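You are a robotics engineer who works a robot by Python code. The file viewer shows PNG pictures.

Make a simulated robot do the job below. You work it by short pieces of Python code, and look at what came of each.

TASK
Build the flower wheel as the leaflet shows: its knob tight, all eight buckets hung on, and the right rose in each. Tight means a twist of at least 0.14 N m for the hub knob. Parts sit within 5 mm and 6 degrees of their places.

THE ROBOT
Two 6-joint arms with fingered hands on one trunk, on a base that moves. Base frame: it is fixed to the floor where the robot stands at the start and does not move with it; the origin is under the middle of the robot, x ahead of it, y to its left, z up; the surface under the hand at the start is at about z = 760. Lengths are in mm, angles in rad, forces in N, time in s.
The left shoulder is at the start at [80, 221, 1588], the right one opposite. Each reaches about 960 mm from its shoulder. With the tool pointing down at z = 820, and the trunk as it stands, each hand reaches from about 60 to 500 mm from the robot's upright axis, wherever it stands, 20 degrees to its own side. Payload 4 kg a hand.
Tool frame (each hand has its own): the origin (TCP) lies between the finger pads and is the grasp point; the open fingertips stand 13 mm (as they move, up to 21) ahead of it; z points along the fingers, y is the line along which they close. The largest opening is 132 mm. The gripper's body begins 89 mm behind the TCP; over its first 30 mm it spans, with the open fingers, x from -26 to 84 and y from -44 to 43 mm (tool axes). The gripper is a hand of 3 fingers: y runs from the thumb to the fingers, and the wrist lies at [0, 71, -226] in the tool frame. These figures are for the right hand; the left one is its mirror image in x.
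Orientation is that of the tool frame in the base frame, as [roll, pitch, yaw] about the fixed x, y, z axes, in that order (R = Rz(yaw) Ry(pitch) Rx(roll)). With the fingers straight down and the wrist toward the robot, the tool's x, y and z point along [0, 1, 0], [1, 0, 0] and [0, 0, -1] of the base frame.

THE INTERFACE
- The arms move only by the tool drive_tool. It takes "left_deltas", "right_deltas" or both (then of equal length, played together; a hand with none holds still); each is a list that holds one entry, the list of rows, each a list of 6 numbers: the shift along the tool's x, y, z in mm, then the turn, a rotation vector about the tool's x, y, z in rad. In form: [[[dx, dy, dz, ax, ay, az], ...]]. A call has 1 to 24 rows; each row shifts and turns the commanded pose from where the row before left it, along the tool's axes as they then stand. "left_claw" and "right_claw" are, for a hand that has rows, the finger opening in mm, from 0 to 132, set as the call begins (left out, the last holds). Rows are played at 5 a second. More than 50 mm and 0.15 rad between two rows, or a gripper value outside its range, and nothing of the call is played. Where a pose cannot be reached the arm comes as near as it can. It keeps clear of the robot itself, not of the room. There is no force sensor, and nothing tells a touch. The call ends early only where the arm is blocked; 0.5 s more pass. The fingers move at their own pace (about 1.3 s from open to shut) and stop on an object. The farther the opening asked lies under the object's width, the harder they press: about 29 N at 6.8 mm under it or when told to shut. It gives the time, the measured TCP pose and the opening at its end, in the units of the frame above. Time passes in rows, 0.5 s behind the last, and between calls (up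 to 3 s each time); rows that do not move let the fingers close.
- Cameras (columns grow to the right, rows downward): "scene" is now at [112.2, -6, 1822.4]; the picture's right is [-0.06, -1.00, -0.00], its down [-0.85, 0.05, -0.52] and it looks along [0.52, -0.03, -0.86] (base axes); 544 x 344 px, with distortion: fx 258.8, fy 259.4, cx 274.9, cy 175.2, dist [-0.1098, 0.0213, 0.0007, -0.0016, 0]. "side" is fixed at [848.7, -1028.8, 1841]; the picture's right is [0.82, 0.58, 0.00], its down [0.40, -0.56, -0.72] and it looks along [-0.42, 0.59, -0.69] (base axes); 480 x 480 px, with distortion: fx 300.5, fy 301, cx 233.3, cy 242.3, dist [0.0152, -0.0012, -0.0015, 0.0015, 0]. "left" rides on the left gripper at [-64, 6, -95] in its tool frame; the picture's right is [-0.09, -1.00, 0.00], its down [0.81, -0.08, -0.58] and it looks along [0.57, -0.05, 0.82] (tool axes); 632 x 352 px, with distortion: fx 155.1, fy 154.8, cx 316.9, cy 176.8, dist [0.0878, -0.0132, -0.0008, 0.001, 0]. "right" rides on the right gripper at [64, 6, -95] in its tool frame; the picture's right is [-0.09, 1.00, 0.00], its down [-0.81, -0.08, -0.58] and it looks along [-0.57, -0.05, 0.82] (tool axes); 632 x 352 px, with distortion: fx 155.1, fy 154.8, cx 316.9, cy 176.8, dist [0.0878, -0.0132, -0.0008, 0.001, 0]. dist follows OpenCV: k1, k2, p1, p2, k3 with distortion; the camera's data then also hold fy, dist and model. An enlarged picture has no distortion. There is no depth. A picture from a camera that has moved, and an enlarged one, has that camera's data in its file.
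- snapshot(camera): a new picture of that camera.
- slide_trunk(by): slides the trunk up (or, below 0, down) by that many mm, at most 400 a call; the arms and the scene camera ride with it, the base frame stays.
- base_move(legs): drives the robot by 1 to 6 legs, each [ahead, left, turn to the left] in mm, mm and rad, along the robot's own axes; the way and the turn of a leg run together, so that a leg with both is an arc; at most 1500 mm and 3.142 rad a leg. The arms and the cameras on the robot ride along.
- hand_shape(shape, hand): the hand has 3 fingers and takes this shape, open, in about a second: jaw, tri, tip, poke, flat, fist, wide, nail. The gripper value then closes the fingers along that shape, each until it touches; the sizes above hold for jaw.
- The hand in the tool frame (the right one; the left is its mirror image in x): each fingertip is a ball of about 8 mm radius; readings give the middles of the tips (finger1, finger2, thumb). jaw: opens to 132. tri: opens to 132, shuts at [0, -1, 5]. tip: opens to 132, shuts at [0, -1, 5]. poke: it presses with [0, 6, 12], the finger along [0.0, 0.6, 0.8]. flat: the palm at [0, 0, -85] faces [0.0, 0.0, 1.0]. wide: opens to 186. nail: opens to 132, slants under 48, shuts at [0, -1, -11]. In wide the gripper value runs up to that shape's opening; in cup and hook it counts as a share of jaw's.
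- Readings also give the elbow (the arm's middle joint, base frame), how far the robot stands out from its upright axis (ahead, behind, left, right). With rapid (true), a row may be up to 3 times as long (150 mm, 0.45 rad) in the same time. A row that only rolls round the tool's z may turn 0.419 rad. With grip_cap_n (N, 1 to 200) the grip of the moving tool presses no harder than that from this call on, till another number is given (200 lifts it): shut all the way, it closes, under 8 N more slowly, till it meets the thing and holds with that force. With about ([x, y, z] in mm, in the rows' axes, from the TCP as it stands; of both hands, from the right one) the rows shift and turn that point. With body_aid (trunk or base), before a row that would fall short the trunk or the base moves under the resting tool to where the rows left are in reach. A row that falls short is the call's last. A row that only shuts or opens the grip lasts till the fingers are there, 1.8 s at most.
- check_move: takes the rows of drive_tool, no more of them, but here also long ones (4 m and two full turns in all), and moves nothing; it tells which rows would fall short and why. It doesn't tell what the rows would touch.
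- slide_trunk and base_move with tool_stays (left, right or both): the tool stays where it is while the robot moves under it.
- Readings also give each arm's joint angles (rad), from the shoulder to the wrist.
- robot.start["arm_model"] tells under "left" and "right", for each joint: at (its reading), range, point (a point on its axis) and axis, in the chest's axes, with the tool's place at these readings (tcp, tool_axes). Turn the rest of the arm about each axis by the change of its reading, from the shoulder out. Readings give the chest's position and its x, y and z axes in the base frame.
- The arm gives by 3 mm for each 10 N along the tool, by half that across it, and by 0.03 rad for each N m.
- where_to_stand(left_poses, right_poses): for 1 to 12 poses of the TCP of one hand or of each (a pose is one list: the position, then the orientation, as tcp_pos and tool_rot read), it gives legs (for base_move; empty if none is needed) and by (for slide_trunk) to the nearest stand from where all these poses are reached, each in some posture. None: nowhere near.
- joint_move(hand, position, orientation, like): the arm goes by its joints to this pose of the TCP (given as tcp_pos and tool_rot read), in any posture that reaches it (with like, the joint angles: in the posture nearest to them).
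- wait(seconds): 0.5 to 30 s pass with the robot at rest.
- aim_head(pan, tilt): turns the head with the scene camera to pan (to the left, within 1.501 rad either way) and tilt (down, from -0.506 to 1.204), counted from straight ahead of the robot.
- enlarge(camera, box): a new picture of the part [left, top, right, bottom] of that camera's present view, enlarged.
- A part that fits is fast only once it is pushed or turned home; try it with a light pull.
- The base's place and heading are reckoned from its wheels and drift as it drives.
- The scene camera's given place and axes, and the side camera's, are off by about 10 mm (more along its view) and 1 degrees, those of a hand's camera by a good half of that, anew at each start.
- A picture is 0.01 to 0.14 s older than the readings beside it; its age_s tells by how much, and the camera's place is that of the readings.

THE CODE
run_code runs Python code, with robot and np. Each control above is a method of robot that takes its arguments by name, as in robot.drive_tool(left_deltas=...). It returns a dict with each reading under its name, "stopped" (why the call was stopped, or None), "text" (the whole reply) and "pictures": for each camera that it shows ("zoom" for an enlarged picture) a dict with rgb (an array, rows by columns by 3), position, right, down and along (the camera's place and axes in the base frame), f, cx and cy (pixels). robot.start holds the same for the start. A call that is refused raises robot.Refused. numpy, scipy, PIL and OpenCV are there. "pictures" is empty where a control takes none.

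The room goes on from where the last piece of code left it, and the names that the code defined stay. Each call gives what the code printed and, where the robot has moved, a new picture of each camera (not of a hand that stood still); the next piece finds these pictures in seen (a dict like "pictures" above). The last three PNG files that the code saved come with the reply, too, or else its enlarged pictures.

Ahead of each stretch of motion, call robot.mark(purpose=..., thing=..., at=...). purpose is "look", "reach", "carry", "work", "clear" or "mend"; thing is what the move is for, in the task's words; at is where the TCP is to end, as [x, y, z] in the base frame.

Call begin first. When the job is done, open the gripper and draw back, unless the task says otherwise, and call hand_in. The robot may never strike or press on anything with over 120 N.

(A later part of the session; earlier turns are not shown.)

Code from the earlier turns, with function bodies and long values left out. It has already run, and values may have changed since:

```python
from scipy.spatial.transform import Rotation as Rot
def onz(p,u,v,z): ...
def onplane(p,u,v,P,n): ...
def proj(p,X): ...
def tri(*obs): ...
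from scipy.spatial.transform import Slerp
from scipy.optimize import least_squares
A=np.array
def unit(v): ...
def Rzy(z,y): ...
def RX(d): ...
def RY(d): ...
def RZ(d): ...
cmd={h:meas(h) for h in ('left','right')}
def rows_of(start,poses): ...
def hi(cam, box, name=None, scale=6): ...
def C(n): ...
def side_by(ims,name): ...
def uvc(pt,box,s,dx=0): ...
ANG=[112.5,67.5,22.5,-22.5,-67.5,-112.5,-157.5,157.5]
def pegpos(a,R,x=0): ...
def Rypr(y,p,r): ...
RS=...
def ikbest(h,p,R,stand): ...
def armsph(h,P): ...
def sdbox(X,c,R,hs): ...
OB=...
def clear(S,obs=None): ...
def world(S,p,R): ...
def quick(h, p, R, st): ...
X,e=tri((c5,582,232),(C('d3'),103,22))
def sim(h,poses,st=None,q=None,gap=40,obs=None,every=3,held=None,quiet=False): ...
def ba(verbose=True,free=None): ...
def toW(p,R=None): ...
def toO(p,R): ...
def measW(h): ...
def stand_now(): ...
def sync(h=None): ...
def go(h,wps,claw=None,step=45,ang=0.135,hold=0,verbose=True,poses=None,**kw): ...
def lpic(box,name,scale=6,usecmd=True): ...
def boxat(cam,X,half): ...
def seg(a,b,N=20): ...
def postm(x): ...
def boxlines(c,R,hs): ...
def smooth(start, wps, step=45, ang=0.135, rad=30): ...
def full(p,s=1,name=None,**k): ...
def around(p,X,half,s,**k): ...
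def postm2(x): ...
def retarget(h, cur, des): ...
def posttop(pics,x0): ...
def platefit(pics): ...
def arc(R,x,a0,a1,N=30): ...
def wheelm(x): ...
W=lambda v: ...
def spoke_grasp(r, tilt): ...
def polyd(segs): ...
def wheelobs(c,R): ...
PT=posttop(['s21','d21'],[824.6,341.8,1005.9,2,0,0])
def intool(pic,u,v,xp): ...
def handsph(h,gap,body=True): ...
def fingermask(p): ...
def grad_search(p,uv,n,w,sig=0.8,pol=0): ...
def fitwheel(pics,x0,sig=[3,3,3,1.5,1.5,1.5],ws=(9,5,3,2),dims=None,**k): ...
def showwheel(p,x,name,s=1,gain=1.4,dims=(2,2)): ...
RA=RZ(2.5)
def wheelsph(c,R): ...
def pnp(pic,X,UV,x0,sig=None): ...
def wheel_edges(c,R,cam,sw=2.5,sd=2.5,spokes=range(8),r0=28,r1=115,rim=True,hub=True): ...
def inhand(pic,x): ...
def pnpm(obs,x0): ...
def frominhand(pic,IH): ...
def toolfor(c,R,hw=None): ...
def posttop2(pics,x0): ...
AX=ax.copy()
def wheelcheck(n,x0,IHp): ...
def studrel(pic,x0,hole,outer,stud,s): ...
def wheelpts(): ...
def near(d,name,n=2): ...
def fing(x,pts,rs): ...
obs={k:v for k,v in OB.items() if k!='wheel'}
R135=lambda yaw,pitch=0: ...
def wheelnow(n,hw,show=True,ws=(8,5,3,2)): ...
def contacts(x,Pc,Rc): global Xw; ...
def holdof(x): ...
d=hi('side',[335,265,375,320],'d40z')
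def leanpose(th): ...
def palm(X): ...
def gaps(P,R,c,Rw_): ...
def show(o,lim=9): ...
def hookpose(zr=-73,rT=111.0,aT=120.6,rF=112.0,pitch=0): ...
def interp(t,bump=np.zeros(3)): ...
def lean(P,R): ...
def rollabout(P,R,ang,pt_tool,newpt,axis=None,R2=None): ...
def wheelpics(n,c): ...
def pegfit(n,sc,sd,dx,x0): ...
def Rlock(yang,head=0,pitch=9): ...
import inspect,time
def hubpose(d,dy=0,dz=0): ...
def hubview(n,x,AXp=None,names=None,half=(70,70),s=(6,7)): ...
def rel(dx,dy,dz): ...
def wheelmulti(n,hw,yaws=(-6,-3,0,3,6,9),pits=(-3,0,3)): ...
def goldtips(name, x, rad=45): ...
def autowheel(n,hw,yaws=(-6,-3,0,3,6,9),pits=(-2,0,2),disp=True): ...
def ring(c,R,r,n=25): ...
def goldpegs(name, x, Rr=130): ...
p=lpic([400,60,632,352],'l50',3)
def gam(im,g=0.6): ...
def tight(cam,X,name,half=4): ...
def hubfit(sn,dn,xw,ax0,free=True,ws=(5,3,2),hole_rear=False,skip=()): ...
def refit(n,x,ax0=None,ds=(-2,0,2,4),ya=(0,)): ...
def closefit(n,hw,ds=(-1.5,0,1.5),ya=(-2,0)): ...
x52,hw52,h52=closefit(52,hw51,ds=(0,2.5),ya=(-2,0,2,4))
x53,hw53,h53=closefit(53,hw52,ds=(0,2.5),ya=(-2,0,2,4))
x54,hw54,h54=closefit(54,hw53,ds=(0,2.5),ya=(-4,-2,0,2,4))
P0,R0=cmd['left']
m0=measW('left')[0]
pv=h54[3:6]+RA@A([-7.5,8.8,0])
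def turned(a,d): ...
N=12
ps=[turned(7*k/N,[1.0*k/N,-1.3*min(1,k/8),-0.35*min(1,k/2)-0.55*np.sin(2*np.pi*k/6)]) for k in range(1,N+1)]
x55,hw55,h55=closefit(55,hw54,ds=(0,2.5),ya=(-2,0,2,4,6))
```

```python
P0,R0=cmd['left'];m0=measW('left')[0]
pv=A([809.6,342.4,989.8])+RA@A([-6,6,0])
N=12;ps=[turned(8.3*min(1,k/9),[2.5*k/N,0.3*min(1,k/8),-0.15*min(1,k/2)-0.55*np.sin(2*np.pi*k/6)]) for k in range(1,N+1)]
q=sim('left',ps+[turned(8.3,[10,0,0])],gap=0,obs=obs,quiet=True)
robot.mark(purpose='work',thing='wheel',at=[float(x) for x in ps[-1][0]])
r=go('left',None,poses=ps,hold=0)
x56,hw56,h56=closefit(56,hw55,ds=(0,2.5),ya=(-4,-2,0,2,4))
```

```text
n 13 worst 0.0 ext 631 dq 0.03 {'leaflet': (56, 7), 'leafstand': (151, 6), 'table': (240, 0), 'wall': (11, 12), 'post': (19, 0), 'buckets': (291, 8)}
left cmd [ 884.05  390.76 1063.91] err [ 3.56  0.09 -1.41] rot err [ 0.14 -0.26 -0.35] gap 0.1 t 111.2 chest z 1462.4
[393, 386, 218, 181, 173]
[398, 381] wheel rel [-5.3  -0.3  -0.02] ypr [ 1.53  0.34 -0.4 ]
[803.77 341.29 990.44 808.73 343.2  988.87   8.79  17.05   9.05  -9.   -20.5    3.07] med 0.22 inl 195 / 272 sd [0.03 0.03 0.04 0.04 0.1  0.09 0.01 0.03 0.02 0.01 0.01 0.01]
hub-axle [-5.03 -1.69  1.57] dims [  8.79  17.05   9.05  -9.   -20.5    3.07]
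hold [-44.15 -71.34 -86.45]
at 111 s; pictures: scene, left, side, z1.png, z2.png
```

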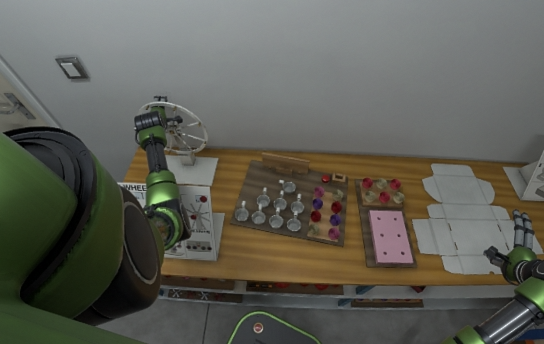

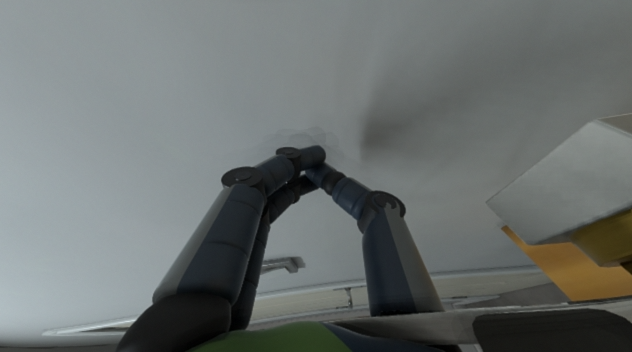

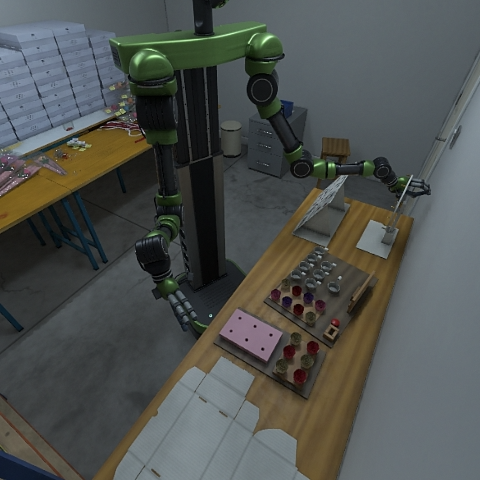

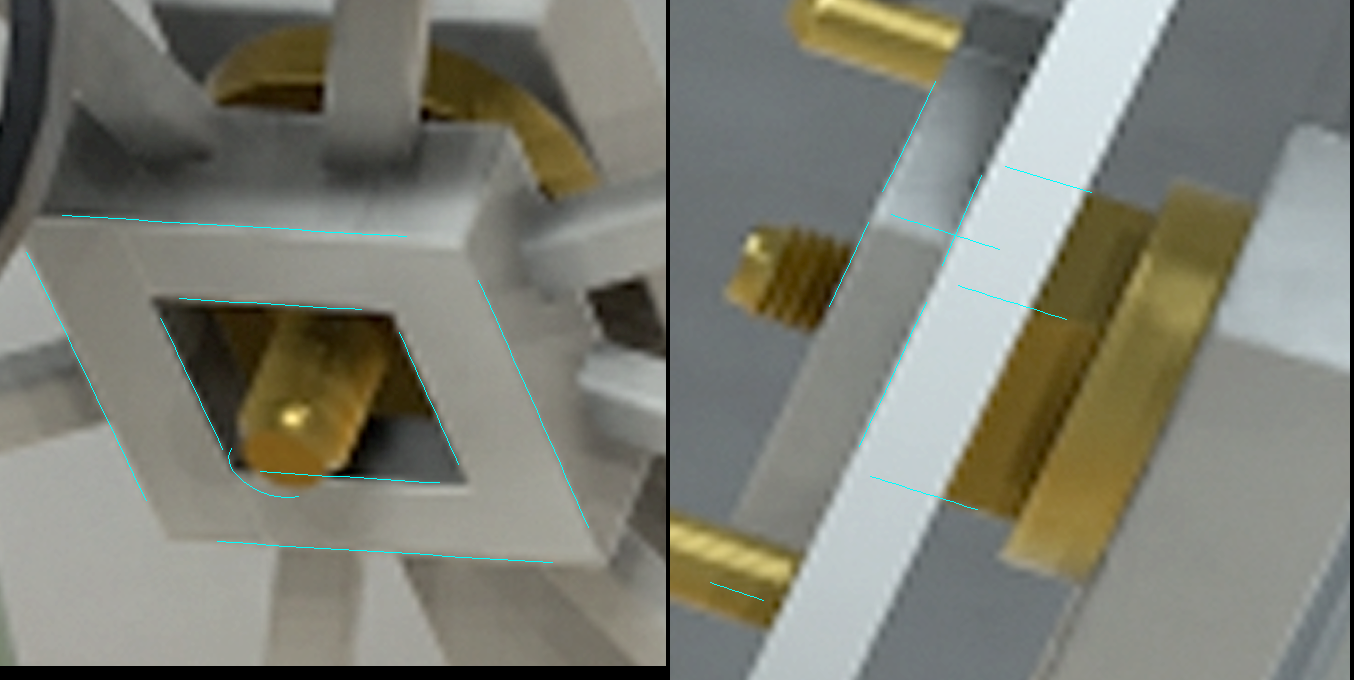

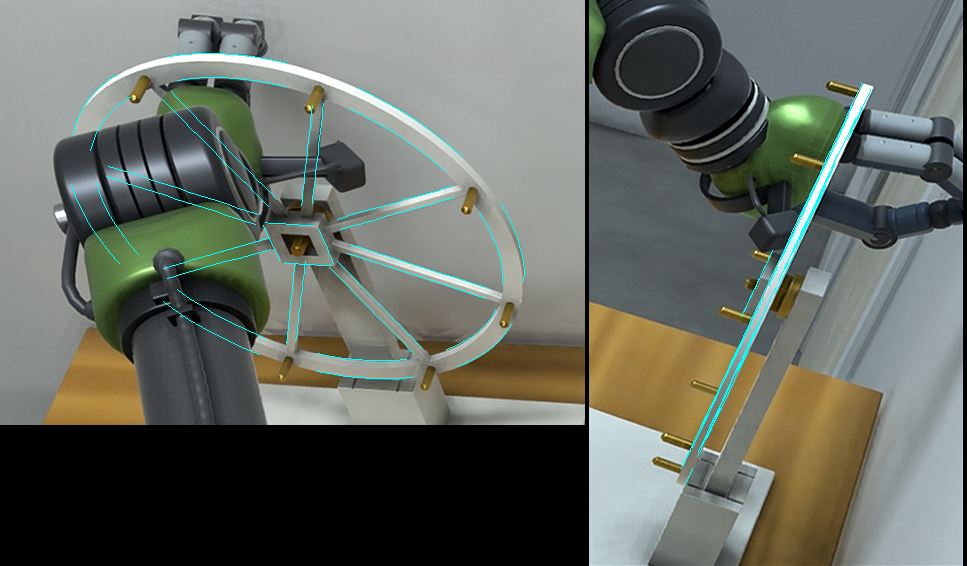

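```python
P0,R0=cmd['left'];m0=measW('left')[0]
pv=A([809.6,342.4,989.8])
N=12;ps=[turned(0.8*min(1,k/6),[7.3*min(1,k/10),0.3*min(1,k/6),-0.2*min(1,k/2)-0.5*np.sin(2*np.pi*k/6)]) for k in range(1,N+1)]
robot.mark(purpose='work',thing='wheel',at=[float(x) for x in ps[-1][0]])
r=go('left',None,poses=ps,hold=0)
x57,hw57,h57=closefit(57,hw56,ds=(0,2.5),ya=(-2,0,2))
xp=posttop2(['s57','d57'],PT);print(xp-PT)
side_by([gam(around('ts57',AX+[-3,0,0],100,3.3,gain=1.3),.8),gam(around('td57',AX+[0,0,0],100,3.3,gain=1.3),.7)],'z1.png')
```

```text
left cmd [ 890.64  392.41 1063.71] err [ 3.17  0.41 -0.61] rot err [ 0.26 -0.23 -0.17] gap 0.1 t 114.2 chest z 1462.4
[380, 347, 223]
[384, 378] wheel rel [1.69 0.56 0.34] ypr [ 1.7   0.58 -0.  ]
[810.18 342.17 990.95 809.49 342.44 990.6    8.79  17.06   9.18  -9.   -20.5    3.07] med 0.29 inl 195 / 272 sd [0.03 0.03 0.05 0.04 0.07 0.07 0.01 0.01 0.03 0.01 0.01 0.01]
hub-axle [ 0.68 -0.31  0.35] dims [  8.79  17.06   9.18  -9.   -20.5    3.07]
hold [-43.33 -70.97 -86.67]
[ 826.34  343.41 1005.59    1.02    0.31   -0.32] med 0.28 inl 106 / 144 sd [0.1  0.15 0.17 0.27 0.09 0.13]
[ 1.65  0.75 -0.28 -1.9   0.13 -0.16]
(np.float64(180.0), np.float64(61.0), np.float64(380.0), np.float64(261.0))
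(np.float64(149.0), np.float64(139.0), np.float64(349.0), np.float64(339.0))
at 114 s; pictures: scene, left, side, z2.png, z1.png
```

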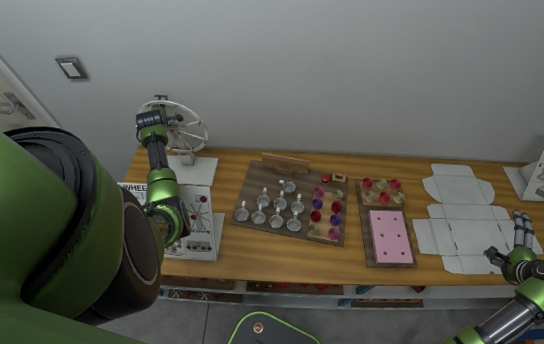

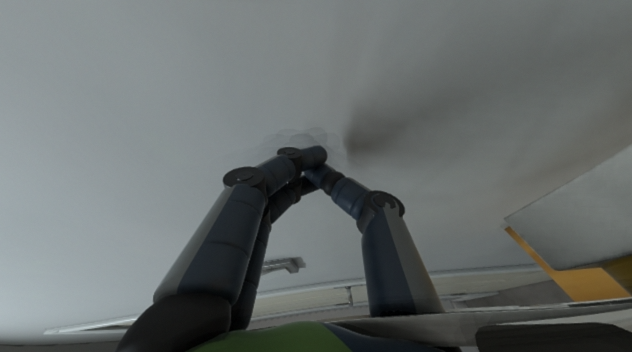

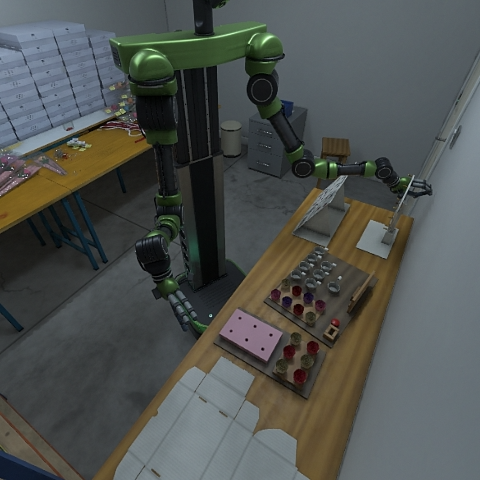

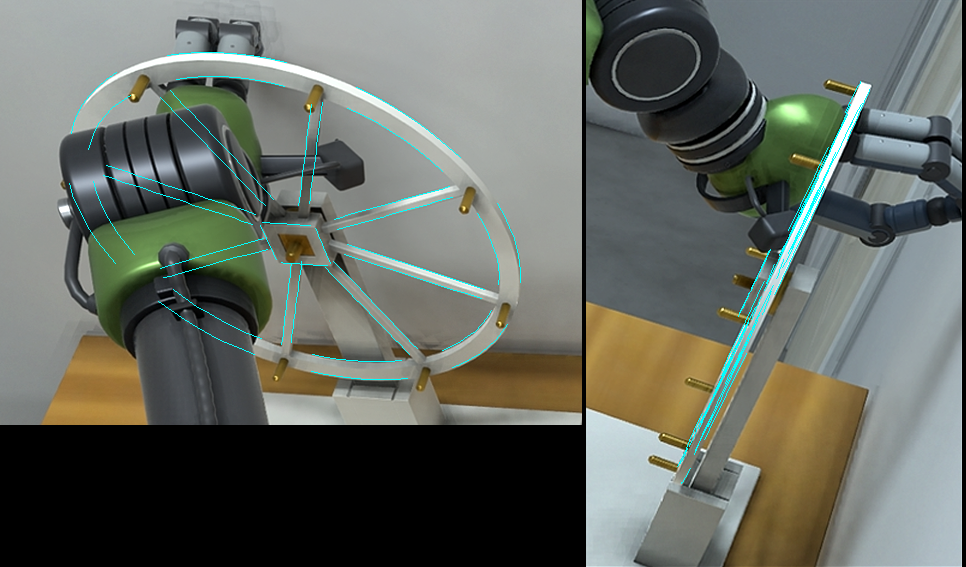

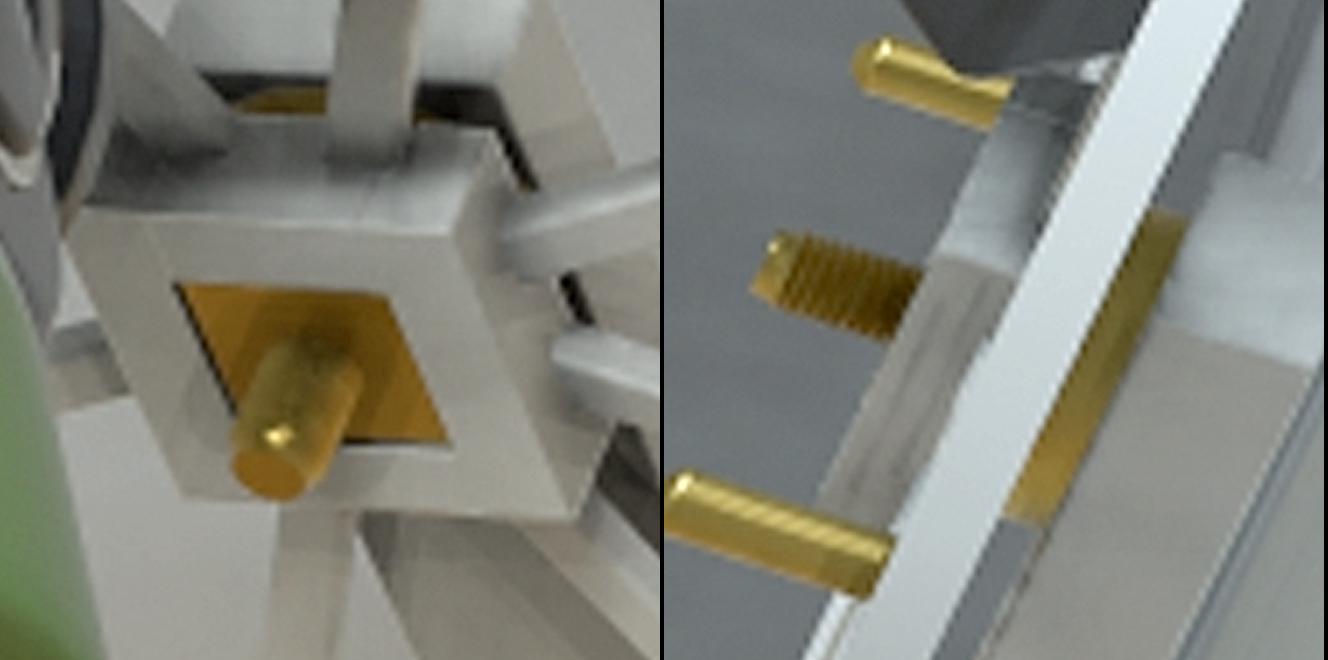

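```python
KN=A([796.7,-273.9,775.])
tight('scene',KN,'ks');tight('side',KN,'kd')
side_by([gam(around('ks',KN,110,3,gain=1.3),.8),gam(around('kd',KN,110,3,gain=1.4),.7)],'z1.png')
am=robot.start['arm_model']['left'];print(am.keys());
for j in am['joints'] if 'joints' in am else []: print(j)
print({k:v for k,v in am.items() if k!='joints'})
```

```text
(np.float64(158.0), np.float64(62.0), np.float64(378.0), np.float64(282.0))
(np.float64(133.0), np.float64(134.0), np.float64(353.0), np.float64(354.0))
dict_keys(['at', 'range', 'point', 'axis', 'slides', 'tcp', 'tool_axes'])
{'at': [-0.22131, 0.66706, 0.0, 0.66567, 0.15621, -2.01167, 0.23789], 'range': [[-1.8675, 1.8675], [-1.15192, 2.16421], [0.0, 0.0], [0.03491, 2.56563], [-2.86234, 2.86234], [-2.00713, 2.00713], [-3.00197, 3.00197]], 'point': [[74.1, 222.1, 103.8], [74.5, 222.0, 0.2], [142.7, 206.7, -87.9], [330.8, 164.3, -270.0], [426.1, 142.9, -332.3], [646.8, 93.3, -386.4], [602.1, 93.3, -440.3]], 'axis': [[-0.0035, 0.0007, 1.0], [-0.2195, -0.9756, 0.0], [0.0, 0.0, 0.0], [-0.2195, -0.9756, 0.0], [-0.9489, 0.2134, 0.2325], [-0.1815, -0.9717, 0.1512], [0.6384, 0.0005, 0.7697]], 'slides': [False, False, False, False, False, False, False], 'tcp': [577.3, 93.1, -612.4], 'tool_axes': [[0.0001, 1.0, -0.0008], [1.0, -0.0001, 0.0057], [0.0057, -0.0008, -1.0]]}
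at 114 s; pictures: z1.png
```

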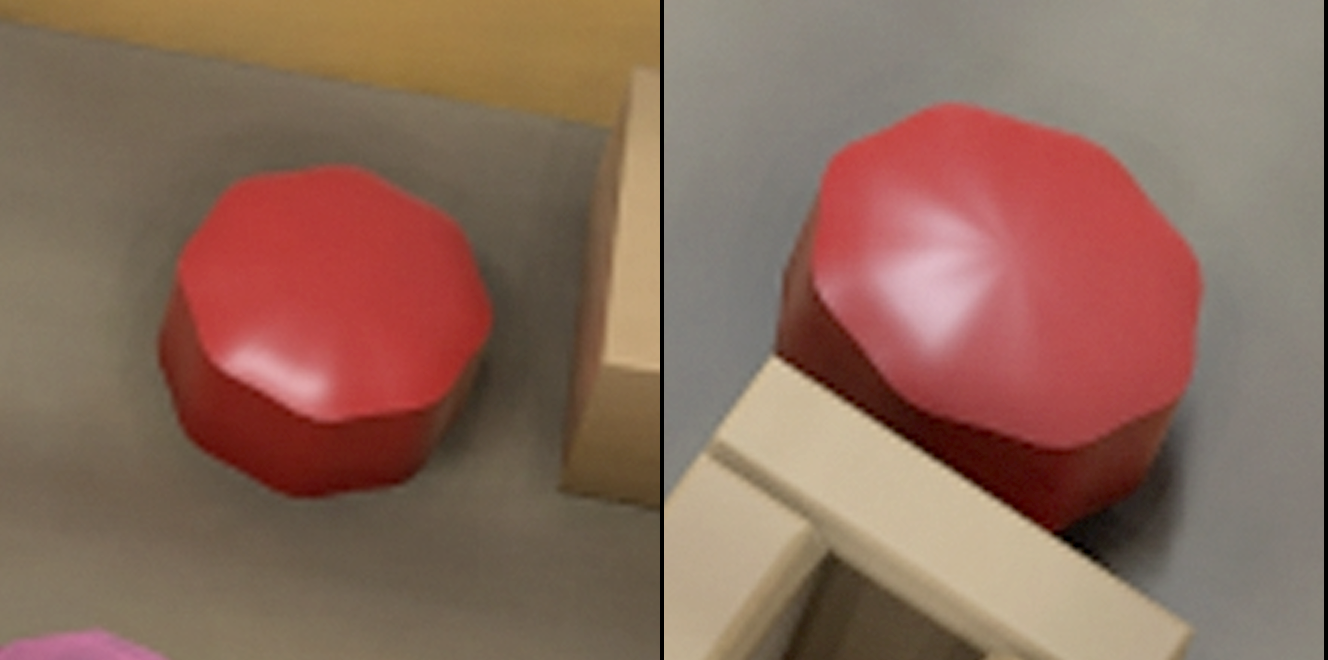

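```python
sv=[(345,166),(448,215),(491,313),(445,400),(325,421),(215,358),(179,268),(243,181)];sb=[(160,345),(183,425),(300,495),(412,482)]
dv=[(953,103),(1100,148),(1199,272),(1186,385),(1068,449),(922,405),(814,285),(832,160)]
U=lambda L,o,dx=0:A([[o[0]+(u-dx)/3,o[1]+v/3] for u,v in L])
su,sbu,du=U(sv,(158,62)),U(sb,(158,62)),U(dv,(133,134),664)
def octv(x,z): a=np.radians(x[4]+45*np.arange(8));return np.c_[x[0]+x[3]*np.cos(a),x[1]+x[3]*np.sin(a),np.full(8,z)]
def f(x):
    o=[]
    for nm,uv,z in(('ks',su,x[2]),('ks',sbu,x[5]),('kd',du,x[2])):
        P=proj(C(nm),octv(x,z))
        for u in uv: o.append(P[np.argmin(np.linalg.norm(P-u,axis=1))]-u)
    return np.concatenate(o)
best=min((least_squares(f,[796.7,-273.9,781,17,ph,767.2]) for ph in(0,11,22,33)),key=lambda s:s.cost);KX=best.x;print(KX,np.abs(best.fun).mean())
# holder corners
print('holder bottom FL',onz(C('ks'),U([(561,490)],(158,62))[0],KX[5]))
print('holder top FL',tri([(C('ks'),U([(603,365)],(158,62))[0]),(C('kd'),U([(776,357)],(133,134),664)[0])]) if 0 else '',[onz(C('ks'),U([p],(158,62))[0],792) for p in[(603,365),(635,68)]],[onz(C('kd'),U([p],(133,134),664)[0],792) for p in[(776,357),(1195,630)]])
X=A([[700,-150,767],[860,-150,860],[700,-360,767],[860,-360,800]])
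p=hi('scene',boxat('scene',X,2),'kk');d=hi('side',boxat('side',X,2),'kkd');side_by([full(p,1.4,gain=1.4),full(d,1.6,gain=1.4)],'z1.png');print(int(p['rgb'].shape[1]*1.4)+4)
```

```text
[ 796.15 -273.41  782.76   16.41   39.3   768.4 ] 1.271786147398237
Traceback (most recent call last):
  File "code131", line 14, in <module>
    print('holder bottom FL',onz(C('ks'),U([(561,490)],(158,62))[0],KX[5]))
                             ~~~^^^^^^^^^^^^^^^^^^^^^^^^^^^^^^^^^^^^^^^^^^
TypeError: onz() missing 1 required positional argument: 'z'
at 114 s; pictures: none, as the robot has not moved
```

```python
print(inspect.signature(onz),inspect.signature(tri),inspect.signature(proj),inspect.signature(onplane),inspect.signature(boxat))
o3=lambda nm,uv,z:onz(C(nm),uv[0],uv[1],z)
print('holder bottom FL',o3('ks',U([(561,490)],(158,62))[0],KX[5]))
print([o3('ks',U([p],(158,62))[0],793) for p in[(603,365),(635,68)]],[o3('kd',U([p],(133,134),664)[0],793) for p in[(776,357),(1195,630)]])
X=A([[700,-150,767],[860,-150,860],[700,-360,767],[860,-360,800]])
p=hi('scene',boxat('scene',X,2),'kk');d=hi('side',boxat('side',X,2),'kkd');side_by([full(p,1.4,gain=1.4),full(d,1.6,gain=1.4)],'z1.png');print(int(p['rgb'].shape[1]*1.4)+4)
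```

```text
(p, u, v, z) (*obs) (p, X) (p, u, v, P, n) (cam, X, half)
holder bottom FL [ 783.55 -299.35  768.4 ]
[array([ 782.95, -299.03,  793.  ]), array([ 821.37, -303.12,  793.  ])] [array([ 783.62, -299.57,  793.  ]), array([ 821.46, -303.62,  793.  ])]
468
at 114 s; pictures: z1.png
```

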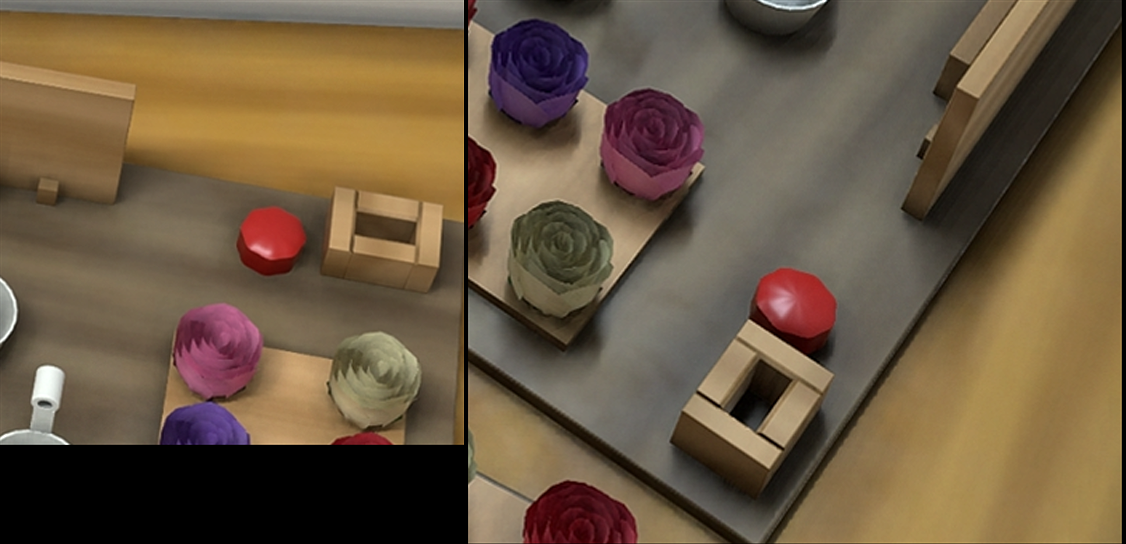

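```python
print(obs.keys())
T2=lambda a,b:tri((C('kk'),*uvc(a,(0,0),1.4)),(C('kkd'),*uvc(b,(0,0),1.6,468)))
```

```text
dict_keys(['leaflet', 'leafstand', 'table', 'wall', 'post', 'buckets'])
at 114 s; pictures: none, as the robot has not moved
```

```python
print('rack',T2((135,87),(980,98)),T2((115,203),(924,220)),T2((130,99),(957,91)))
RB=RZ(-5.7)
rk=T2((130,99),(957,91))[0]
OBK={'holder':lambda X:sdbox(X,A([783.3,-299.3,780.])+RB@[19.3,-27,0],RB,A([19.3,27,13.])),
 'rack':lambda X:np.minimum(sdbox(X,A([rk[0],rk[1],813.5])+RB@[4.5,105,0],RB,A([4.5,105,46.5])),sdbox(X,A([rk[0],rk[1],775.])+RB@[-7,105,0],RB,A([8,75,9.]))),
 'roses':lambda X:np.min([np.linalg.norm(X-[p[0],p[1],786.],axis=1)-21 for p in RS],0),
 'board':lambda X:X[:,2]-767.2,'wall':OB['wall'],'buckets':obs['buckets']}
AXh=A([810.2,342.3,990.6])
def pinch(fs,gap=28):
    # two-point pinch: finger at tool x=12*fs and thumb; returns centre and frame (p along thumb->finger, tool z, third)
    f=A([12*fs,gap/2+8.3,5.]);t=A([0,-gap/2-8.8,4.]);p=unit(f-t);z=unit(A([0,0,1.])-p*p[2]);xx=np.cross(p,z)
    return (f+t)/2,np.stack([xx,p,z],1)
def knobgrasp(fs,tau,gap=28):
    # tool pose in a knob frame: origin = pinch centre on the axis, z = into the hole side, y = pinch line
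    c,F=pinch(fs,gap);R=RY(-fs*tau)@F.T
    return -R@c,R
def Kboard(psi,z=776.2): return A([KX[0],KX[1],z]),Rzy([0,0,-1],[np.cos(np.radians(psi)),np.sin(np.radians(psi)),0])
def comp(K,g): return K[0]+K[1]@g[0],K[1]@g[1]
st0=stand_now();print(st0)
for fs,ps_ in((1,(10,17,25,30,35)),(-1,(190,197,205,212)),(1,(160,170,180)),(-1,(-20,0,17))):
  for psi in ps_:
    for tau in(30,45):
        P,R=comp(Kboard(psi),knobgrasp(fs,tau));S=world(handsph('left',36),P,R);cl=clear(S,OBK)
        zmax=None
        for cz in range(1460,1150,-10):
            q,e,Pj=ikbest('left',P,R,(st0[0],st0[1],cz,st0[3]))
            if e<.2 and np.linalg.norm(Pj[4]-Pj[1])<712: zmax=cz;break
        print(fs,psi,tau,{k:round(v) for k,v in cl.items()},'chest',zmax,q.round(1) if zmax else '')
```

```text
rack (array([ 823.58, -193.19,  856.52]), [0.4, 0.4]) (array([ 822.09, -192.49,  763.68]), [3.1, 3.1]) (array([ 815.74, -192.04,  854.6 ]), [1.2, 1.2])
(np.float64(49.999196384769235), np.float64(-113.34157003703011), np.float64(1462.4), np.float64(-19.77546758096049))
1 10 30 {'holder': 4, 'rack': 9, 'roses': 7, 'board': 0, 'wall': 92, 'buckets': 69} chest None 
1 10 45 {'holder': 8, 'rack': -7, 'roses': -1, 'board': 0, 'wall': 97, 'buckets': 38} chest 1210 [ 0.1  0.9  0.6  0.8 -1.9  0. ]
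1 17 30 {'holder': 7, 'rack': 14, 'roses': 8, 'board': 0, 'wall': 104, 'buckets': 68} chest 1210 [-0.   1.   0.6  0.6 -1.9  0.3]
1 17 45 {'holder': 11, 'rack': 1, 'roses': -3, 'board': 0, 'wall': 114, 'buckets': 36} chest 1250 [ 0.1  0.9  0.6  0.8 -1.8  0.1]
1 25 30 {'holder': 11, 'rack': 18, 'roses': 11, 'board': 0, 'wall': 116, 'buckets': 68} chest 1250 [-0.   0.9  0.6  0.7 -1.8  0.4]
1 25 45 {'holder': 11, 'rack': 10, 'roses': -2, 'board': 0, 'wall': 121, 'buckets': 35} chest 1300 [ 0.   0.8  0.5  0.8 -1.6  0.1]
1 30 30 {'holder': 9, 'rack': 21, 'roses': 14, 'board': 0, 'wall': 117, 'buckets': 69} chest 1280 [-0.   0.9  0.5  0.7 -1.7  0.4]
1 30 45 {'holder': 8, 'rack': 13, 'roses': 1, 'board': 0, 'wall': 122, 'buckets': 36} chest 1320 [ 0.   0.8  0.6  0.8 -1.5  0.2]
1 35 30 {'holder': 6, 'rack': 23, 'roses': 17, 'board': 0, 'wall': 119, 'buckets': 70} chest 1290 [-0.   0.8  0.6  0.7 -1.6  0.5]
1 35 45 {'holder': 6, 'rack': 15, 'roses': 4, 'board': 0, 'wall': 123, 'buckets': 38} chest 1340 [ 0.   0.7  0.6  0.9 -1.4  0.2]
-1 190 30 {'holder': -4, 'rack': -1, 'roses': 20, 'board': 0, 'wall': 104, 'buckets': 25} chest 1390 [-0.1  0.7  0.6 -0.3 -0.6 -1.9]
-1 190 45 {'holder': -1, 'rack': -18, 'roses': 12, 'board': 0, 'wall': 105, 'buckets': 2} chest 1400 [-0.   0.6  0.6  0.1 -0.3 -2.2]
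-1 197 30 {'holder': -7, 'rack': 1, 'roses': 22, 'board': 0, 'wall': 108, 'buckets': 24} chest 1400 [-0.1  0.7  0.5 -0.5 -0.6 -1.6]
-1 197 45 {'holder': -4, 'rack': -8, 'roses': 12, 'board': 0, 'wall': 110, 'buckets': 0} chest 1410 [-0.1  0.6  0.6 -0.2 -0.3 -1.7]
-1 205 30 {'holder': -10, 'rack': 5, 'roses': 25, 'board': 0, 'wall': 114, 'buckets': 28} chest 1400 [-0.2  0.7  0.6 -0.6 -0.7 -1.4]
-1 205 45 {'holder': -7, 'rack': 2, 'roses': 13, 'board': 0, 'wall': 118, 'buckets': 5} chest 1420 [-0.1  0.6  0.6 -0.6 -0.4 -1.3]
-1 212 30 {'holder': -11, 'rack': 11, 'roses': 29, 'board': 0, 'wall': 120, 'buckets': 34} chest 1400 [-0.2  0.7  0.6 -0.7 -0.8 -1.2]
-1 212 45 {'holder': -8, 'rack': 5, 'roses': 16, 'board': 0, 'wall': 125, 'buckets': 14} chest 1420 [-0.1  0.6  0.6 -0.7 -0.5 -1. ]
1 160 30 {'holder': -5, 'rack': 55, 'roses': 20, 'board': 0, 'wall': 116, 'buckets': 96} chest None 
1 160 45 {'holder': -6, 'rack': 59, 'roses': 21, 'board': 0, 'wall': 120, 'buckets': 102} chest None 
1 170 30 {'holder': 2, 'rack': 59, 'roses': 23, 'board': 0, 'wall': 108, 'buckets': 99} chest 1210 [-0.3  1.   0.6 -0.6 -1.1 -2.9]
1 170 45 {'holder': -1, 'rack': 63, 'roses': 20, 'board': 0, 'wall': 110, 'buckets': 103} chest None 
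1 180 30 {'holder': 9, 'rack': 64, 'roses': 26, 'board': 0, 'wall': 102, 'buckets': 101} chest None 
1 180 45 {'holder': 5, 'rack': 68, 'roses': 22, 'board': 0, 'wall': 102, 'buckets': 105} chest None 
-1 -20 30 {'holder': 3, 'rack': 60, 'roses': 19, 'board': 0, 'wall': 117, 'buckets': 111} chest None 
-1 -20 45 {'holder': -2, 'rack': 63, 'roses': 7, 'board': 0, 'wall': 122, 'buckets': 111} chest None 
-1 0 30 {'holder': 15, 'rack': 52, 'roses': 16, 'board': 0, 'wall': 87, 'buckets': 120} chest None 
-1 0 45 {'holder': 9, 'rack': 55, 'roses': 10, 'board': 0, 'wall': 90, 'buckets': 120} chest None 
-1 17 30 {'holder': 9, 'rack': 47, 'roses': 23, 'board': 0, 'wall': 63, 'buckets': 113} chest None 
-1 17 45 {'holder': 7, 'rack': 51, 'roses': 22, 'board': 0, 'wall': 52, 'buckets': 117} chest None
at 114 s; pictures: none, as the robot has not moved
```

```python
WO=wheelobs(AXh,RA)
def Kwheel(th,d): return AXh+RA@[-9-d,0,0],RA@RX(th)@Rzy([1,0,0],[0,0,1])
OBW={'leaflet':OB['leaflet'],'wheel':WO}
def scan(fs,tau,cz,d=9,gap=38,ths=range(-200,201,10),st=None):
    st=st or (st0[0],st0[1],cz,st0[3]);g=knobgrasp(fs,tau);ok=[];H=handsph('left',gap)
    for th in ths:
        P,R=comp(Kwheel(th,d),g);D,lf=quick('left',P,R,st)
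        if D>712 or lf<0: continue
        q,e,Pj=ikbest('left',P,R,st)
        cl=clear(np.vstack([armsph('left',Pj),world(H,P,R)]),OBW)
        if e<.3 and cl['leaflet']>12: ok.append((th,round(cl['leaflet']),round(cl['wheel']),round(D),q.round(1)))
    return ok
for fs,tau in((1,38),(1,50),(1,60),(-1,38),(-1,50),(-1,60)):
    for cz in(1310,1400,1463,1540):
        ok=scan(fs,tau,cz)
        if ok: print(fs,tau,cz,'th',[o[0] for o in ok][::max(1,len(ok)-1)],len(ok),'wheel',min(o[2] for o in ok),'first',ok[0][1:],'last',ok[-1][1:])
        else: print(fs,tau,cz,None)
```

```text
1 38 1310 th [60, 70] 2 wheel 4 first (13, 4, 516, array([ 0.9,  0.4,  1.8,  0.1, -1.2, -1.8])) last (13, 4, 505, array([ 0.9,  0.3,  1.8, -0. , -1.1, -1.8]))
1 38 1400 th [30, 90] 7 wheel 4 first (21, 4, 599, array([ 1.1,  0.4,  1.4,  0.5, -1.2, -1.7])) last (22, 4, 533, array([ 0.8,  0.2,  1.7, -0.4, -0.7, -1.8]))
1 38 1463 th [20, 100] 9 wheel 4 first (23, 4, 650, array([ 1.1,  0.4,  1.1,  0.7, -1.1, -1.8])) last (24, 4, 571, array([ 0.8,  0.2,  1.5, -0.8, -0.5, -1.5]))
1 38 1540 th [20, 110] 10 wheel 4 first (36, 4, 697, array([ 1.1,  0.5,  0.7,  0.8, -0.8, -2.1])) last (22, 4, 630, array([ 0.7,  0.2,  1.2, -1.6, -0.4, -0.8]))
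1 50 1310 None
1 50 1400 th [10, 110] 11 wheel 4 first (19, 4, 673, array([ 1.1,  0.6,  1. ,  0.8, -1.4, -1.9])) last (26, 4, 538, array([ 0.7,  0.2,  1.7, -0.8, -0.8, -1.8]))
1 50 1463 th [10, 120] 12 wheel 4 first (36, 4, 705, array([ 1.1,  0.7,  0.6,  0.9, -1.2, -2.1])) last (25, 4, 582, array([ 0.6,  0.2,  1.5, -1.2, -0.7, -1.5]))
1 50 1540 th [30, 130] 11 wheel 4 first (78, 4, 702, array([ 1.1,  0.6,  0.7,  0.7, -0.9, -2.2])) last (22, 4, 648, array([ 0.6,  0.2,  1.1, -1.8, -0.7, -0.9]))
1 60 1310 None
1 60 1400 th [10, 120] 12 wheel 4 first (37, 4, 706, array([ 1.1,  0.8,  0.6,  0.8, -1.4, -2.1])) last (18, 4, 556, array([ 0.6,  0.3,  1.6, -1. , -0.9, -1.8]))
1 60 1463 th [20, 130] 12 wheel 4 first (80, 4, 711, array([ 1.1,  0.8,  0.5,  0.7, -1.2, -2.2])) last (27, 4, 603, array([ 0.6,  0.3,  1.4, -1.4, -0.9, -1.5]))
1 60 1540 th [40, 150] 12 wheel 4 first (114, 4, 700, array([ 1. ,  0.7,  0.7,  0.5, -1. , -2.2])) last (15, 4, 696, array([ 0.5,  0.4,  0.7, -2.1, -1.1, -0.9]))
-1 38 1310 th [-70, -60] 2 wheel 4 first (13, 4, 520, array([ 1. ,  0.4,  1.7,  0.9, -1.6,  1. ])) last (13, 4, 508, array([ 0.9,  0.4,  1.8,  0.7, -1.5,  0.9]))
-1 38 1400 th [-100, -30] 8 wheel 4 first (18, 4, 605, array([ 1.1,  0.4,  1.4,  1.3, -1.5,  1. ])) last (15, 4, 533, array([ 0.8,  0.2,  1.7,  0.3, -1.1,  0.6]))
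-1 38 1463 th [-110, -20] 10 wheel 4 first (19, 4, 657, array([ 1.1,  0.4,  1.1,  1.5, -1.5,  0.8])) last (16, 4, 574, array([ 0.7,  0.1,  1.5,  0.2, -0.9,  0.5]))
-1 38 1540 th [-110, -20] 10 wheel 4 first (32, 4, 704, array([ 1.1,  0.6,  0.7,  1.5, -1.4,  0.5])) last (27, 4, 627, array([ 0.7,  0.2,  1.2,  0.2, -0.6,  0.5]))
-1 50 1310 None
-1 50 1400 th [-130, -20] 12 wheel 3 first (16, 4, 677, array([ 1.1,  0.6,  0.9,  1.6, -1.6,  1.2])) last (15, 4, 543, array([ 0.6,  0.2,  1.6, -0.1, -1.1,  0.9]))
-1 50 1463 th [-130, -20] 12 wheel 3 first (34, 4, 710, array([ 1.1,  0.7,  0.6,  1.6, -1.6,  1. ])) last (28, 4, 580, array([ 0.6,  0.2,  1.5, -0.1, -0.9,  0.9]))
-1 50 1540 th [-110, -10] 11 wheel 3 first (76, 4, 706, array([ 1.1,  0.6,  0.6,  1.3, -1.5,  0.7])) last (26, 4, 645, array([ 0.6,  0.2,  1.1, -0.4, -0.6,  1.1]))
-1 60 1310 None
-1 60 1400 th [-130, -20] 12 wheel -16 first (37, -3, 698, array([ 1.1,  0.8,  0.7,  1.5, -1.7,  1.3])) last (15, -7, 559, array([ 0.6,  0.3,  1.6, -0.3, -1.2,  1.1]))
-1 60 1463 th [-120, -10] 12 wheel -16 first (78, -3, 703, array([ 1.1,  0.7,  0.7,  1.3, -1.7,  1.1])) last (20, -13, 609, array([ 0.5,  0.3,  1.3, -0.5, -1. ,  1.2]))
-1 60 1540 th [-100, 0] 11 wheel -16 first (119, -13, 692, array([ 1. ,  0.6,  0.8,  1.1, -1.5,  0.9])) last (24, -3, 680, array([ 0.5,  0.3,  0.9, -1. , -0.7,  1.6]))
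at 114 s; pictures: none, as the robot has not moved
```

```python
def wheelsdf(c,R):
    def f(X):
        Y=(X-c)@R;r=np.hypot(Y[:,1],Y[:,2]);d=np.c_[np.abs(Y[:,0])-3,np.abs(r-130)-6]
        out=np.linalg.norm(np.maximum(d,0),axis=1)+np.minimum(d.max(1),0)
        for a in ANG:
            u=pegpos(a,1);Q=np.stack([[1,0,0],u,np.cross([1,0,0],u)],1)
            out=np.minimum(out,sdbox(Y,u*70,Q,A([2.5,56,2.5])))
            pc=u*130;out=np.minimum(out,np.linalg.norm(Y-np.c_[np.clip(Y[:,0],-18.5,0),np.full(len(Y),pc[1]),np.full(len(Y),pc[2])],axis=1)-3)
        return np.minimum(out,sdbox(Y,A([-3,0,0.]),np.eye(3),A([6,17,17.])))
    return f
xw=x57.copy();WS=wheelsdf(xw[:3],Rypr(*xw[3:6]))
P0,R0=cmd['left'];EO=A([1,1.0,-1.])
def hs_fine(gap):
    S=handsph('left',gap,False);o=[]
    for k in range(3):
        c=S[k*16:(k+1)*16] if len(S)==48 else None
    return np.vstack([S,[[0,0,-122,36],[0,-18,-105,19],[8,16,-105,19],[-8,16,-105,19]]])
def clr(P,R,gap):
    S=world(hs_fine(gap),P+EO,R);return np.minimum(WS(S[:,:3]),obs['post'](S[:,:3]))-S[:,3],(OB['wall'](S[:,:3])-S[:,3]).min()
d,w=clr(P0,R0,0);print(np.sort(d)[:8].round(1),w,len(d))
def wpose(s,v):
    # s: back along the axle; v: dy,dz,roll,yaw about the root of the fingers
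    b=P0+R0@[0,0,-85];D=RZ(v[3])@Rot.from_rotvec(RA[:,0]*np.radians(v[2])).as_matrix()
    return b+D@(P0-b)+RA@[-s,v[0],v[1]],D@R0
from scipy.optimize import minimize
v=np.zeros(4);WD=[]
for s,gap in[(3,0),(8,0),(15,0),(25,15),(35,28),(45,34),(55,34),(65,34),(75,34),(85,34),(95,34),(110,34)]:
    def cost(u):
        d,w=clr(*wpose(s,u),gap);d2,_=clr(*wpose(s+8,u),gap);d=np.r_[d,d2]
        return np.sum(np.maximum(7-d,0)**2)+0.03*np.sum(((u-v)*[1,1,.8,1.5])**2)
    v=minimize(cost,v,method='Powell',options=dict(xtol=.05,ftol=1e-3)).x;d,w=clr(*wpose(s,v),gap);WD.append((s,gap,v.copy()));print(s,gap,v.round(1),round(d.min(),1),round(w))
```

```text
[-3.6 -2.1 -2.  -2.  -1.8 -0.7 -0.1  0.5] 10.599160913989726 52
3 0 [-6.2 -5.4 32.9  6.1] 2.8 15
8 0 [-7.9 -5.9 37.1  5.7] 7.2 20
15 0 [-8.1 -6.3 41.4  5.1] 6.9 27
25 15 [-6.3 -7.7 49.1  5.3] 6.9 35
35 28 [-5.5 -8.1 52.5  5.7] 6.9 44
45 34 [-5.4 -8.3 52.7  5.7] 7.0 53
55 34 [-5.4 -8.3 52.7  5.7] 7.2 63
65 34 [-6.  -8.1 53.3  5.3] 7.1 73
75 34 [-7.9 -7.3 55.1  4. ] 7.4 84
85 34 [-8.3 -7.2 55.2  3.7] 7.6 94
95 34 [-8.3 -7.2 55.2  3.7] 7.0 104
110 34 [-8.3 -7.2 55.2  3.7] 12.6 119
at 114 s; pictures: none, as the robot has not moved
```

```python
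key=[(0,[0,0,0,0]),(1.2,[-1.2,-1.5,5,0.5]),(3,[-3,-3.5,14,1.5]),(6,[-5,-5.5,24,3]),(12,[-6.5,-7,32,4]),(24,[-7,-8,39,4]),(40,[-7,-8.5,43,4]),(70,[-7,-8.5,45,4]),(115,[-8,-8,45,4])]
ks=A([k[0] for k in key]);kv=A([k[1] for k in key],float)
for s in [0,.3,.6,1.2,2,3,4.5,6,9,12,18,24,32,40,50,60,70,80,90,100,115]:
    v=A([np.interp(s,ks,kv[:,j]) for j in range(4)]);o=[]
    for gap in ((0,) if s<12 else (0,30) if s<45 else (30,)):
        d,w=clr(*wpose(s,v),gap);o+=[round(d.min(),1),int(d.argmin()),round(w)]
    print(s,o)
PK,RK=comp(Kboard(31,777.5),knobgrasp(1,38));print(PK,RK.round(2))
Pw,Rw_=wpose(115,kv[-1]);print(Pw,Rw_.round(2))
```

```text
0 [np.float64(-3.6), 14, 11]
0.3 [np.float64(-2.8), 14, 11]
0.6 [np.float64(-2.0), 14, 11]
1.2 [np.float64(-0.5), 14, 12]
2 [np.float64(0.7), 13, 13]
3 [np.float64(2.3), 13, 14]
4.5 [np.float64(3.8), 48, 16]
6 [np.float64(5.3), 48, 17]
9 [np.float64(5.6), 43, 20]
12 [np.float64(5.4), 43, 23, np.float64(1.3), 42, 21]
18 [np.float64(4.4), 42, 29, np.float64(0.1), 42, 27]
24 [np.float64(4.0), 41, 35, np.float64(-1.3), 41, 33]
32 [np.float64(3.8), 41, 43, np.float64(-0.7), 41, 41]
40 [np.float64(5.3), 9, 51, np.float64(2.5), 41, 49]
50 [np.float64(4.2), 8, 59]
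60 [np.float64(5.3), 6, 69]
70 [np.float64(5.3), 1, 79]
80 [np.float64(-0.8), 0, 89]
90 [np.float64(-1.5), 0, 99]
100 [np.float64(3.2), 16, 109]
115 [np.float64(14.2), 16, 124]
[ 795.92 -275.73  784.63] [[-0.17  0.93  0.34]
 [ 0.79  0.33 -0.52]
 [-0.59  0.17 -0.79]]
[ 774.43  383.52 1071.7 ] [[-0.27  0.21  0.94]
 [ 0.49 -0.81  0.33]
 [ 0.83  0.55  0.12]]
at 114 s; pictures: none, as the robot has not moved
```

```python
key=[(0,[0,0,0,0]),(1.2,[-1.2,-1.5,5,0.5]),(3,[-3,-3.5,14,1.5]),(6,[-5,-5.5,24,3]),(12,[-6.5,-7,35,4.5]),(24,[-6.3,-7.8,47,5.3]),(36,[-5.5,-8.2,52.5,5.6]),(65,[-6,-8.1,53.3,5.3]),(80,[-8.2,-7.2,55,3.8]),(118,[-8.3,-7.2,55,3.7])]
ks=A([k[0] for k in key]);kv=A([k[1] for k in key],float);wp_=lambda s:wpose(s,A([np.interp(s,ks,kv[:,j]) for j in range(4)]))
print([(s,round(clr(*wp_(s),0 if s<36 else 35)[0].min(),1)) for s in [1.2,3,6,9,12,18,24,30,35,36,45,55,65,75,85,95,105,118]])
psA=[wp_(s) for s in(0.7,1.8,3.4,5.6,9,14,21,30,38)]
Ph=PK-38*RK[:,2]+[0,0,152]
Pw,Rw_=wp_(118);Rm=Slerp([0,1],Rot.from_matrix([Rw_,RK]))(0.45).as_matrix()
print(np.degrees(Rot.from_matrix(Rw_.T@RK).magnitude()))
psB=[wp_(s) for s in(50,66,84,102)]+smooth(wp_(102),[(Pw-[8,0,0],Rw_,20),(A([752,130,1050.]),Rm),(Ph,RK)],step=45,ang=0.135,rad=25)
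ob2=dict(obs);ob2['wheel']=WO
q=sim('left',psA,gap=0,obs=obs,quiet=True);q=sim('left',psB[3:],q=q,gap=35,obs=ob2,every=2)
for part,s0 in((psA,cmd['left']),):print(robot.check_move(left_deltas=[rows_of(s0,psA[::3]+[psA[-1]]+psB[::2][:19]+[psB[-1]])])['text'])
```

```text
[(1.2, np.float64(-0.5)), (3, np.float64(2.3)), (6, np.float64(5.3)), (9, np.float64(5.9)), (12, np.float64(6.4)), (18, np.float64(6.5)), (24, np.float64(7.6)), (30, np.float64(8.5)), (35, np.float64(8.8)), (36, np.float64(6.2)), (45, np.float64(6.5)), (55, np.float64(7.0)), (65, np.float64(7.0)), (75, np.float64(7.2)), (85, np.float64(7.7)), (95, np.float64(7.4)), (105, np.float64(10.0)), (118, np.float64(18.9))]
127.21006966447636
n 9 worst 0.0 ext 637 dq 0.21 {'leaflet': (15, 8), 'leafstand': (111, 8), 'table': (210, 8), 'wall': (12, 0), 'post': (1, 6), 'buckets': (243, 8)}
0 [ 788.  381. 1076.] q [ 0.78  0.14  1.46 -1.25 -0.54  0.12] e 0.0 ext 586 lf -4
2 [ 761.  331. 1071.] q [ 0.68  0.03  1.69 -0.9  -0.79 -0.19] e 0.0 ext 532 lf 28
4 [ 758.  263. 1064.] q [ 0.53  0.03  1.84 -0.7  -1.18 -0.29] e 0.0 ext 496 lf 70
6 [ 755.  196. 1057.] q [ 0.41  0.09  1.9  -0.55 -1.53 -0.28] e 0.0 ext 480 lf 83
8 [ 753.  126. 1049.] q [ 0.32  0.17  1.89 -0.39 -1.82 -0.19] e 0.0 ext 482 lf 96
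10 [ 759.   42. 1031.] q [ 0.23  0.28  1.78 -0.17 -1.99 -0.  ] e 0.0 ext 511 lf 118
11 [ 763.   -0. 1022.] q [ 0.19  0.33  1.7  -0.04 -2.01  0.11] e 7.7 ext 530 lf 118
12 [ 766.  -43. 1013.] q [ 0.16  0.38  1.62  0.1  -2.01  0.21] e 9.9 ext 551 lf 120
13 [ 769.  -86. 1003.] q [ 0.13  0.43  1.51  0.25 -2.01  0.31] e 2.0 ext 574 lf 124
14 [ 773. -128.  994.] q [ 0.11  0.48  1.4   0.38 -1.97  0.38] e 0.0 ext 598 lf 129
16 [ 780. -213.  976.] q [ 0.06  0.59  1.1   0.64 -1.81  0.45] e 0.0 ext 651 lf 147
17 [ 783. -256.  967.] q [ 0.03  0.68  0.89  0.76 -1.71  0.42] e 0.0 ext 680 lf 161
n 18 worst 9.9 ext 680 dq 0.21 {'leaflet': (-4, 0), 'leafstand': (100, 0), 'table': (178, 17), 'wall': (112, 0), 'post': (62, 3), 'buckets': (141, 14), 'wheel': (10, 0)}
left hand would fall short: row 12, 13 (row 12: joint 5 at its end (1 is at the shoulder); short by 11.0 mm and 0.035 rad; another posture of the arm reaches the last pose; with body_aid the robot looks for a place from which the rows are in reach)
left fingertips at the last pose, as now bent (base frame): [[788.0, -262.0, 970.0], [783.0, -244.0, 956.0], [785.0, -252.0, 964.0]]
at 114 s; pictures: scene, side
```

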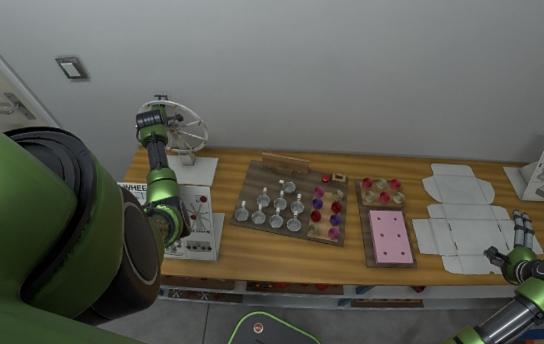

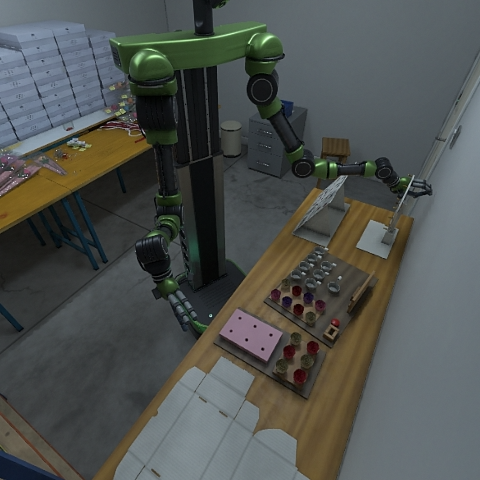

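```python
def wpose(s,v):
    b=P0+R0@[0,0,-85];D=RY(v[4])@RZ(v[3])@Rot.from_rotvec(R0[:,2]*np.radians(v[2])).as_matrix()
    return b+D@(P0-b)+RA@[-s,v[0],v[1]],D@R0
studf=polyd([(AXh+RA@[-9,0,0],AXh+RA@[-18,0,0],4)])
def clr2(P,R,gap):
    d,w=clr(P,R,gap);S=world(A([[-68,6,-104,15],[-48,6,-110,10]]),P+EO,R);X=S[:,:3]
    dc=np.minimum(np.minimum(WS(X),obs['post'](X)),studf(X))-S[:,3]
    return d,dc.min(),w,quick('left',P,R,st0)[1]
print(clr2(P0,R0,0)[1:])
v=np.zeros(5);WD=[(0,v.copy())]
for s,gap,mg,wt in[(2,0,1.5,.3),(5,0,4,.2),(10,0,5,.1),(18,0,6,.05),(28,0,6,.05),(38,34,6,.04),(50,34,6,.04),(62,34,6,.04),(74,34,6,.04),(86,34,6,.04),(98,34,6,.04),(115,34,6,.04)]:
    def cost(u):
        d,dc,w,lf=clr2(*wpose(s,u),gap);d2=clr2(*wpose(s+6,u),gap)[0];d=np.r_[d,d2]
        return np.sum(np.maximum(mg-d,0)**2)+max(min(s-4,5)-dc,0)**2+.3*max(28-lf,0)**2+max(10-w,0)**2+wt*np.sum(((u-v)*[1,1,.6,1.,1.])**2)
    v=minimize(cost,v,method='Powell',options=dict(xtol=.05,ftol=1e-3)).x;d,dc,w,lf=clr2(*wpose(s,v),gap);WD.append((s,v.copy()));print(s,gap,v.round(1),round(d.min(),1),round(dc,1),round(w),round(lf))
```

```text
(np.float64(-4.401894508955051), np.float64(10.599160913989726), 52.93285990491508)
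2 0 [-1.6 -2.4  8.  -0.6  0.8] 1.0 0.4 13 50
5 0 [-3.3 -4.  14.4 -2.3  0.9] 3.6 5.1 16 47
10 0 [-6.7 -4.3 21.9 -5.3 -1. ] 5.0 11.4 21 43
18 0 [-9.5 -4.2 31.7 -7.4 -1.6] 6.8 16.5 29 40
28 0 [-8.7 -3.5 38.6 -7.2 -2.4] 6.1 21.8 39 40
38 34 [-4.9 -1.6 49.6 -1.  -1.6] 5.8 22.3 46 35
50 34 [-4.6 -1.7 49.6 -0.8 -1.6] 6.0 31.8 58 35
62 34 [-4.6 -1.7 49.6 -0.8 -1.6] 8.8 42.3 70 32
74 34 [-5.  -1.5 50.  -1.5 -1.7] 9.6 53.6 82 28
86 34 [-6.1 -0.7 49.7 -3.1 -1.6] 6.4 66.4 94 28
98 34 [-6.1 -0.7 49.7 -3.1 -1.6] 6.4 77.8 106 29
115 34 [-6.1 -0.7 49.7 -3.1 -1.6] 16.5 94.2 123 29
at 114 s; pictures: none, as the robot has not moved
```

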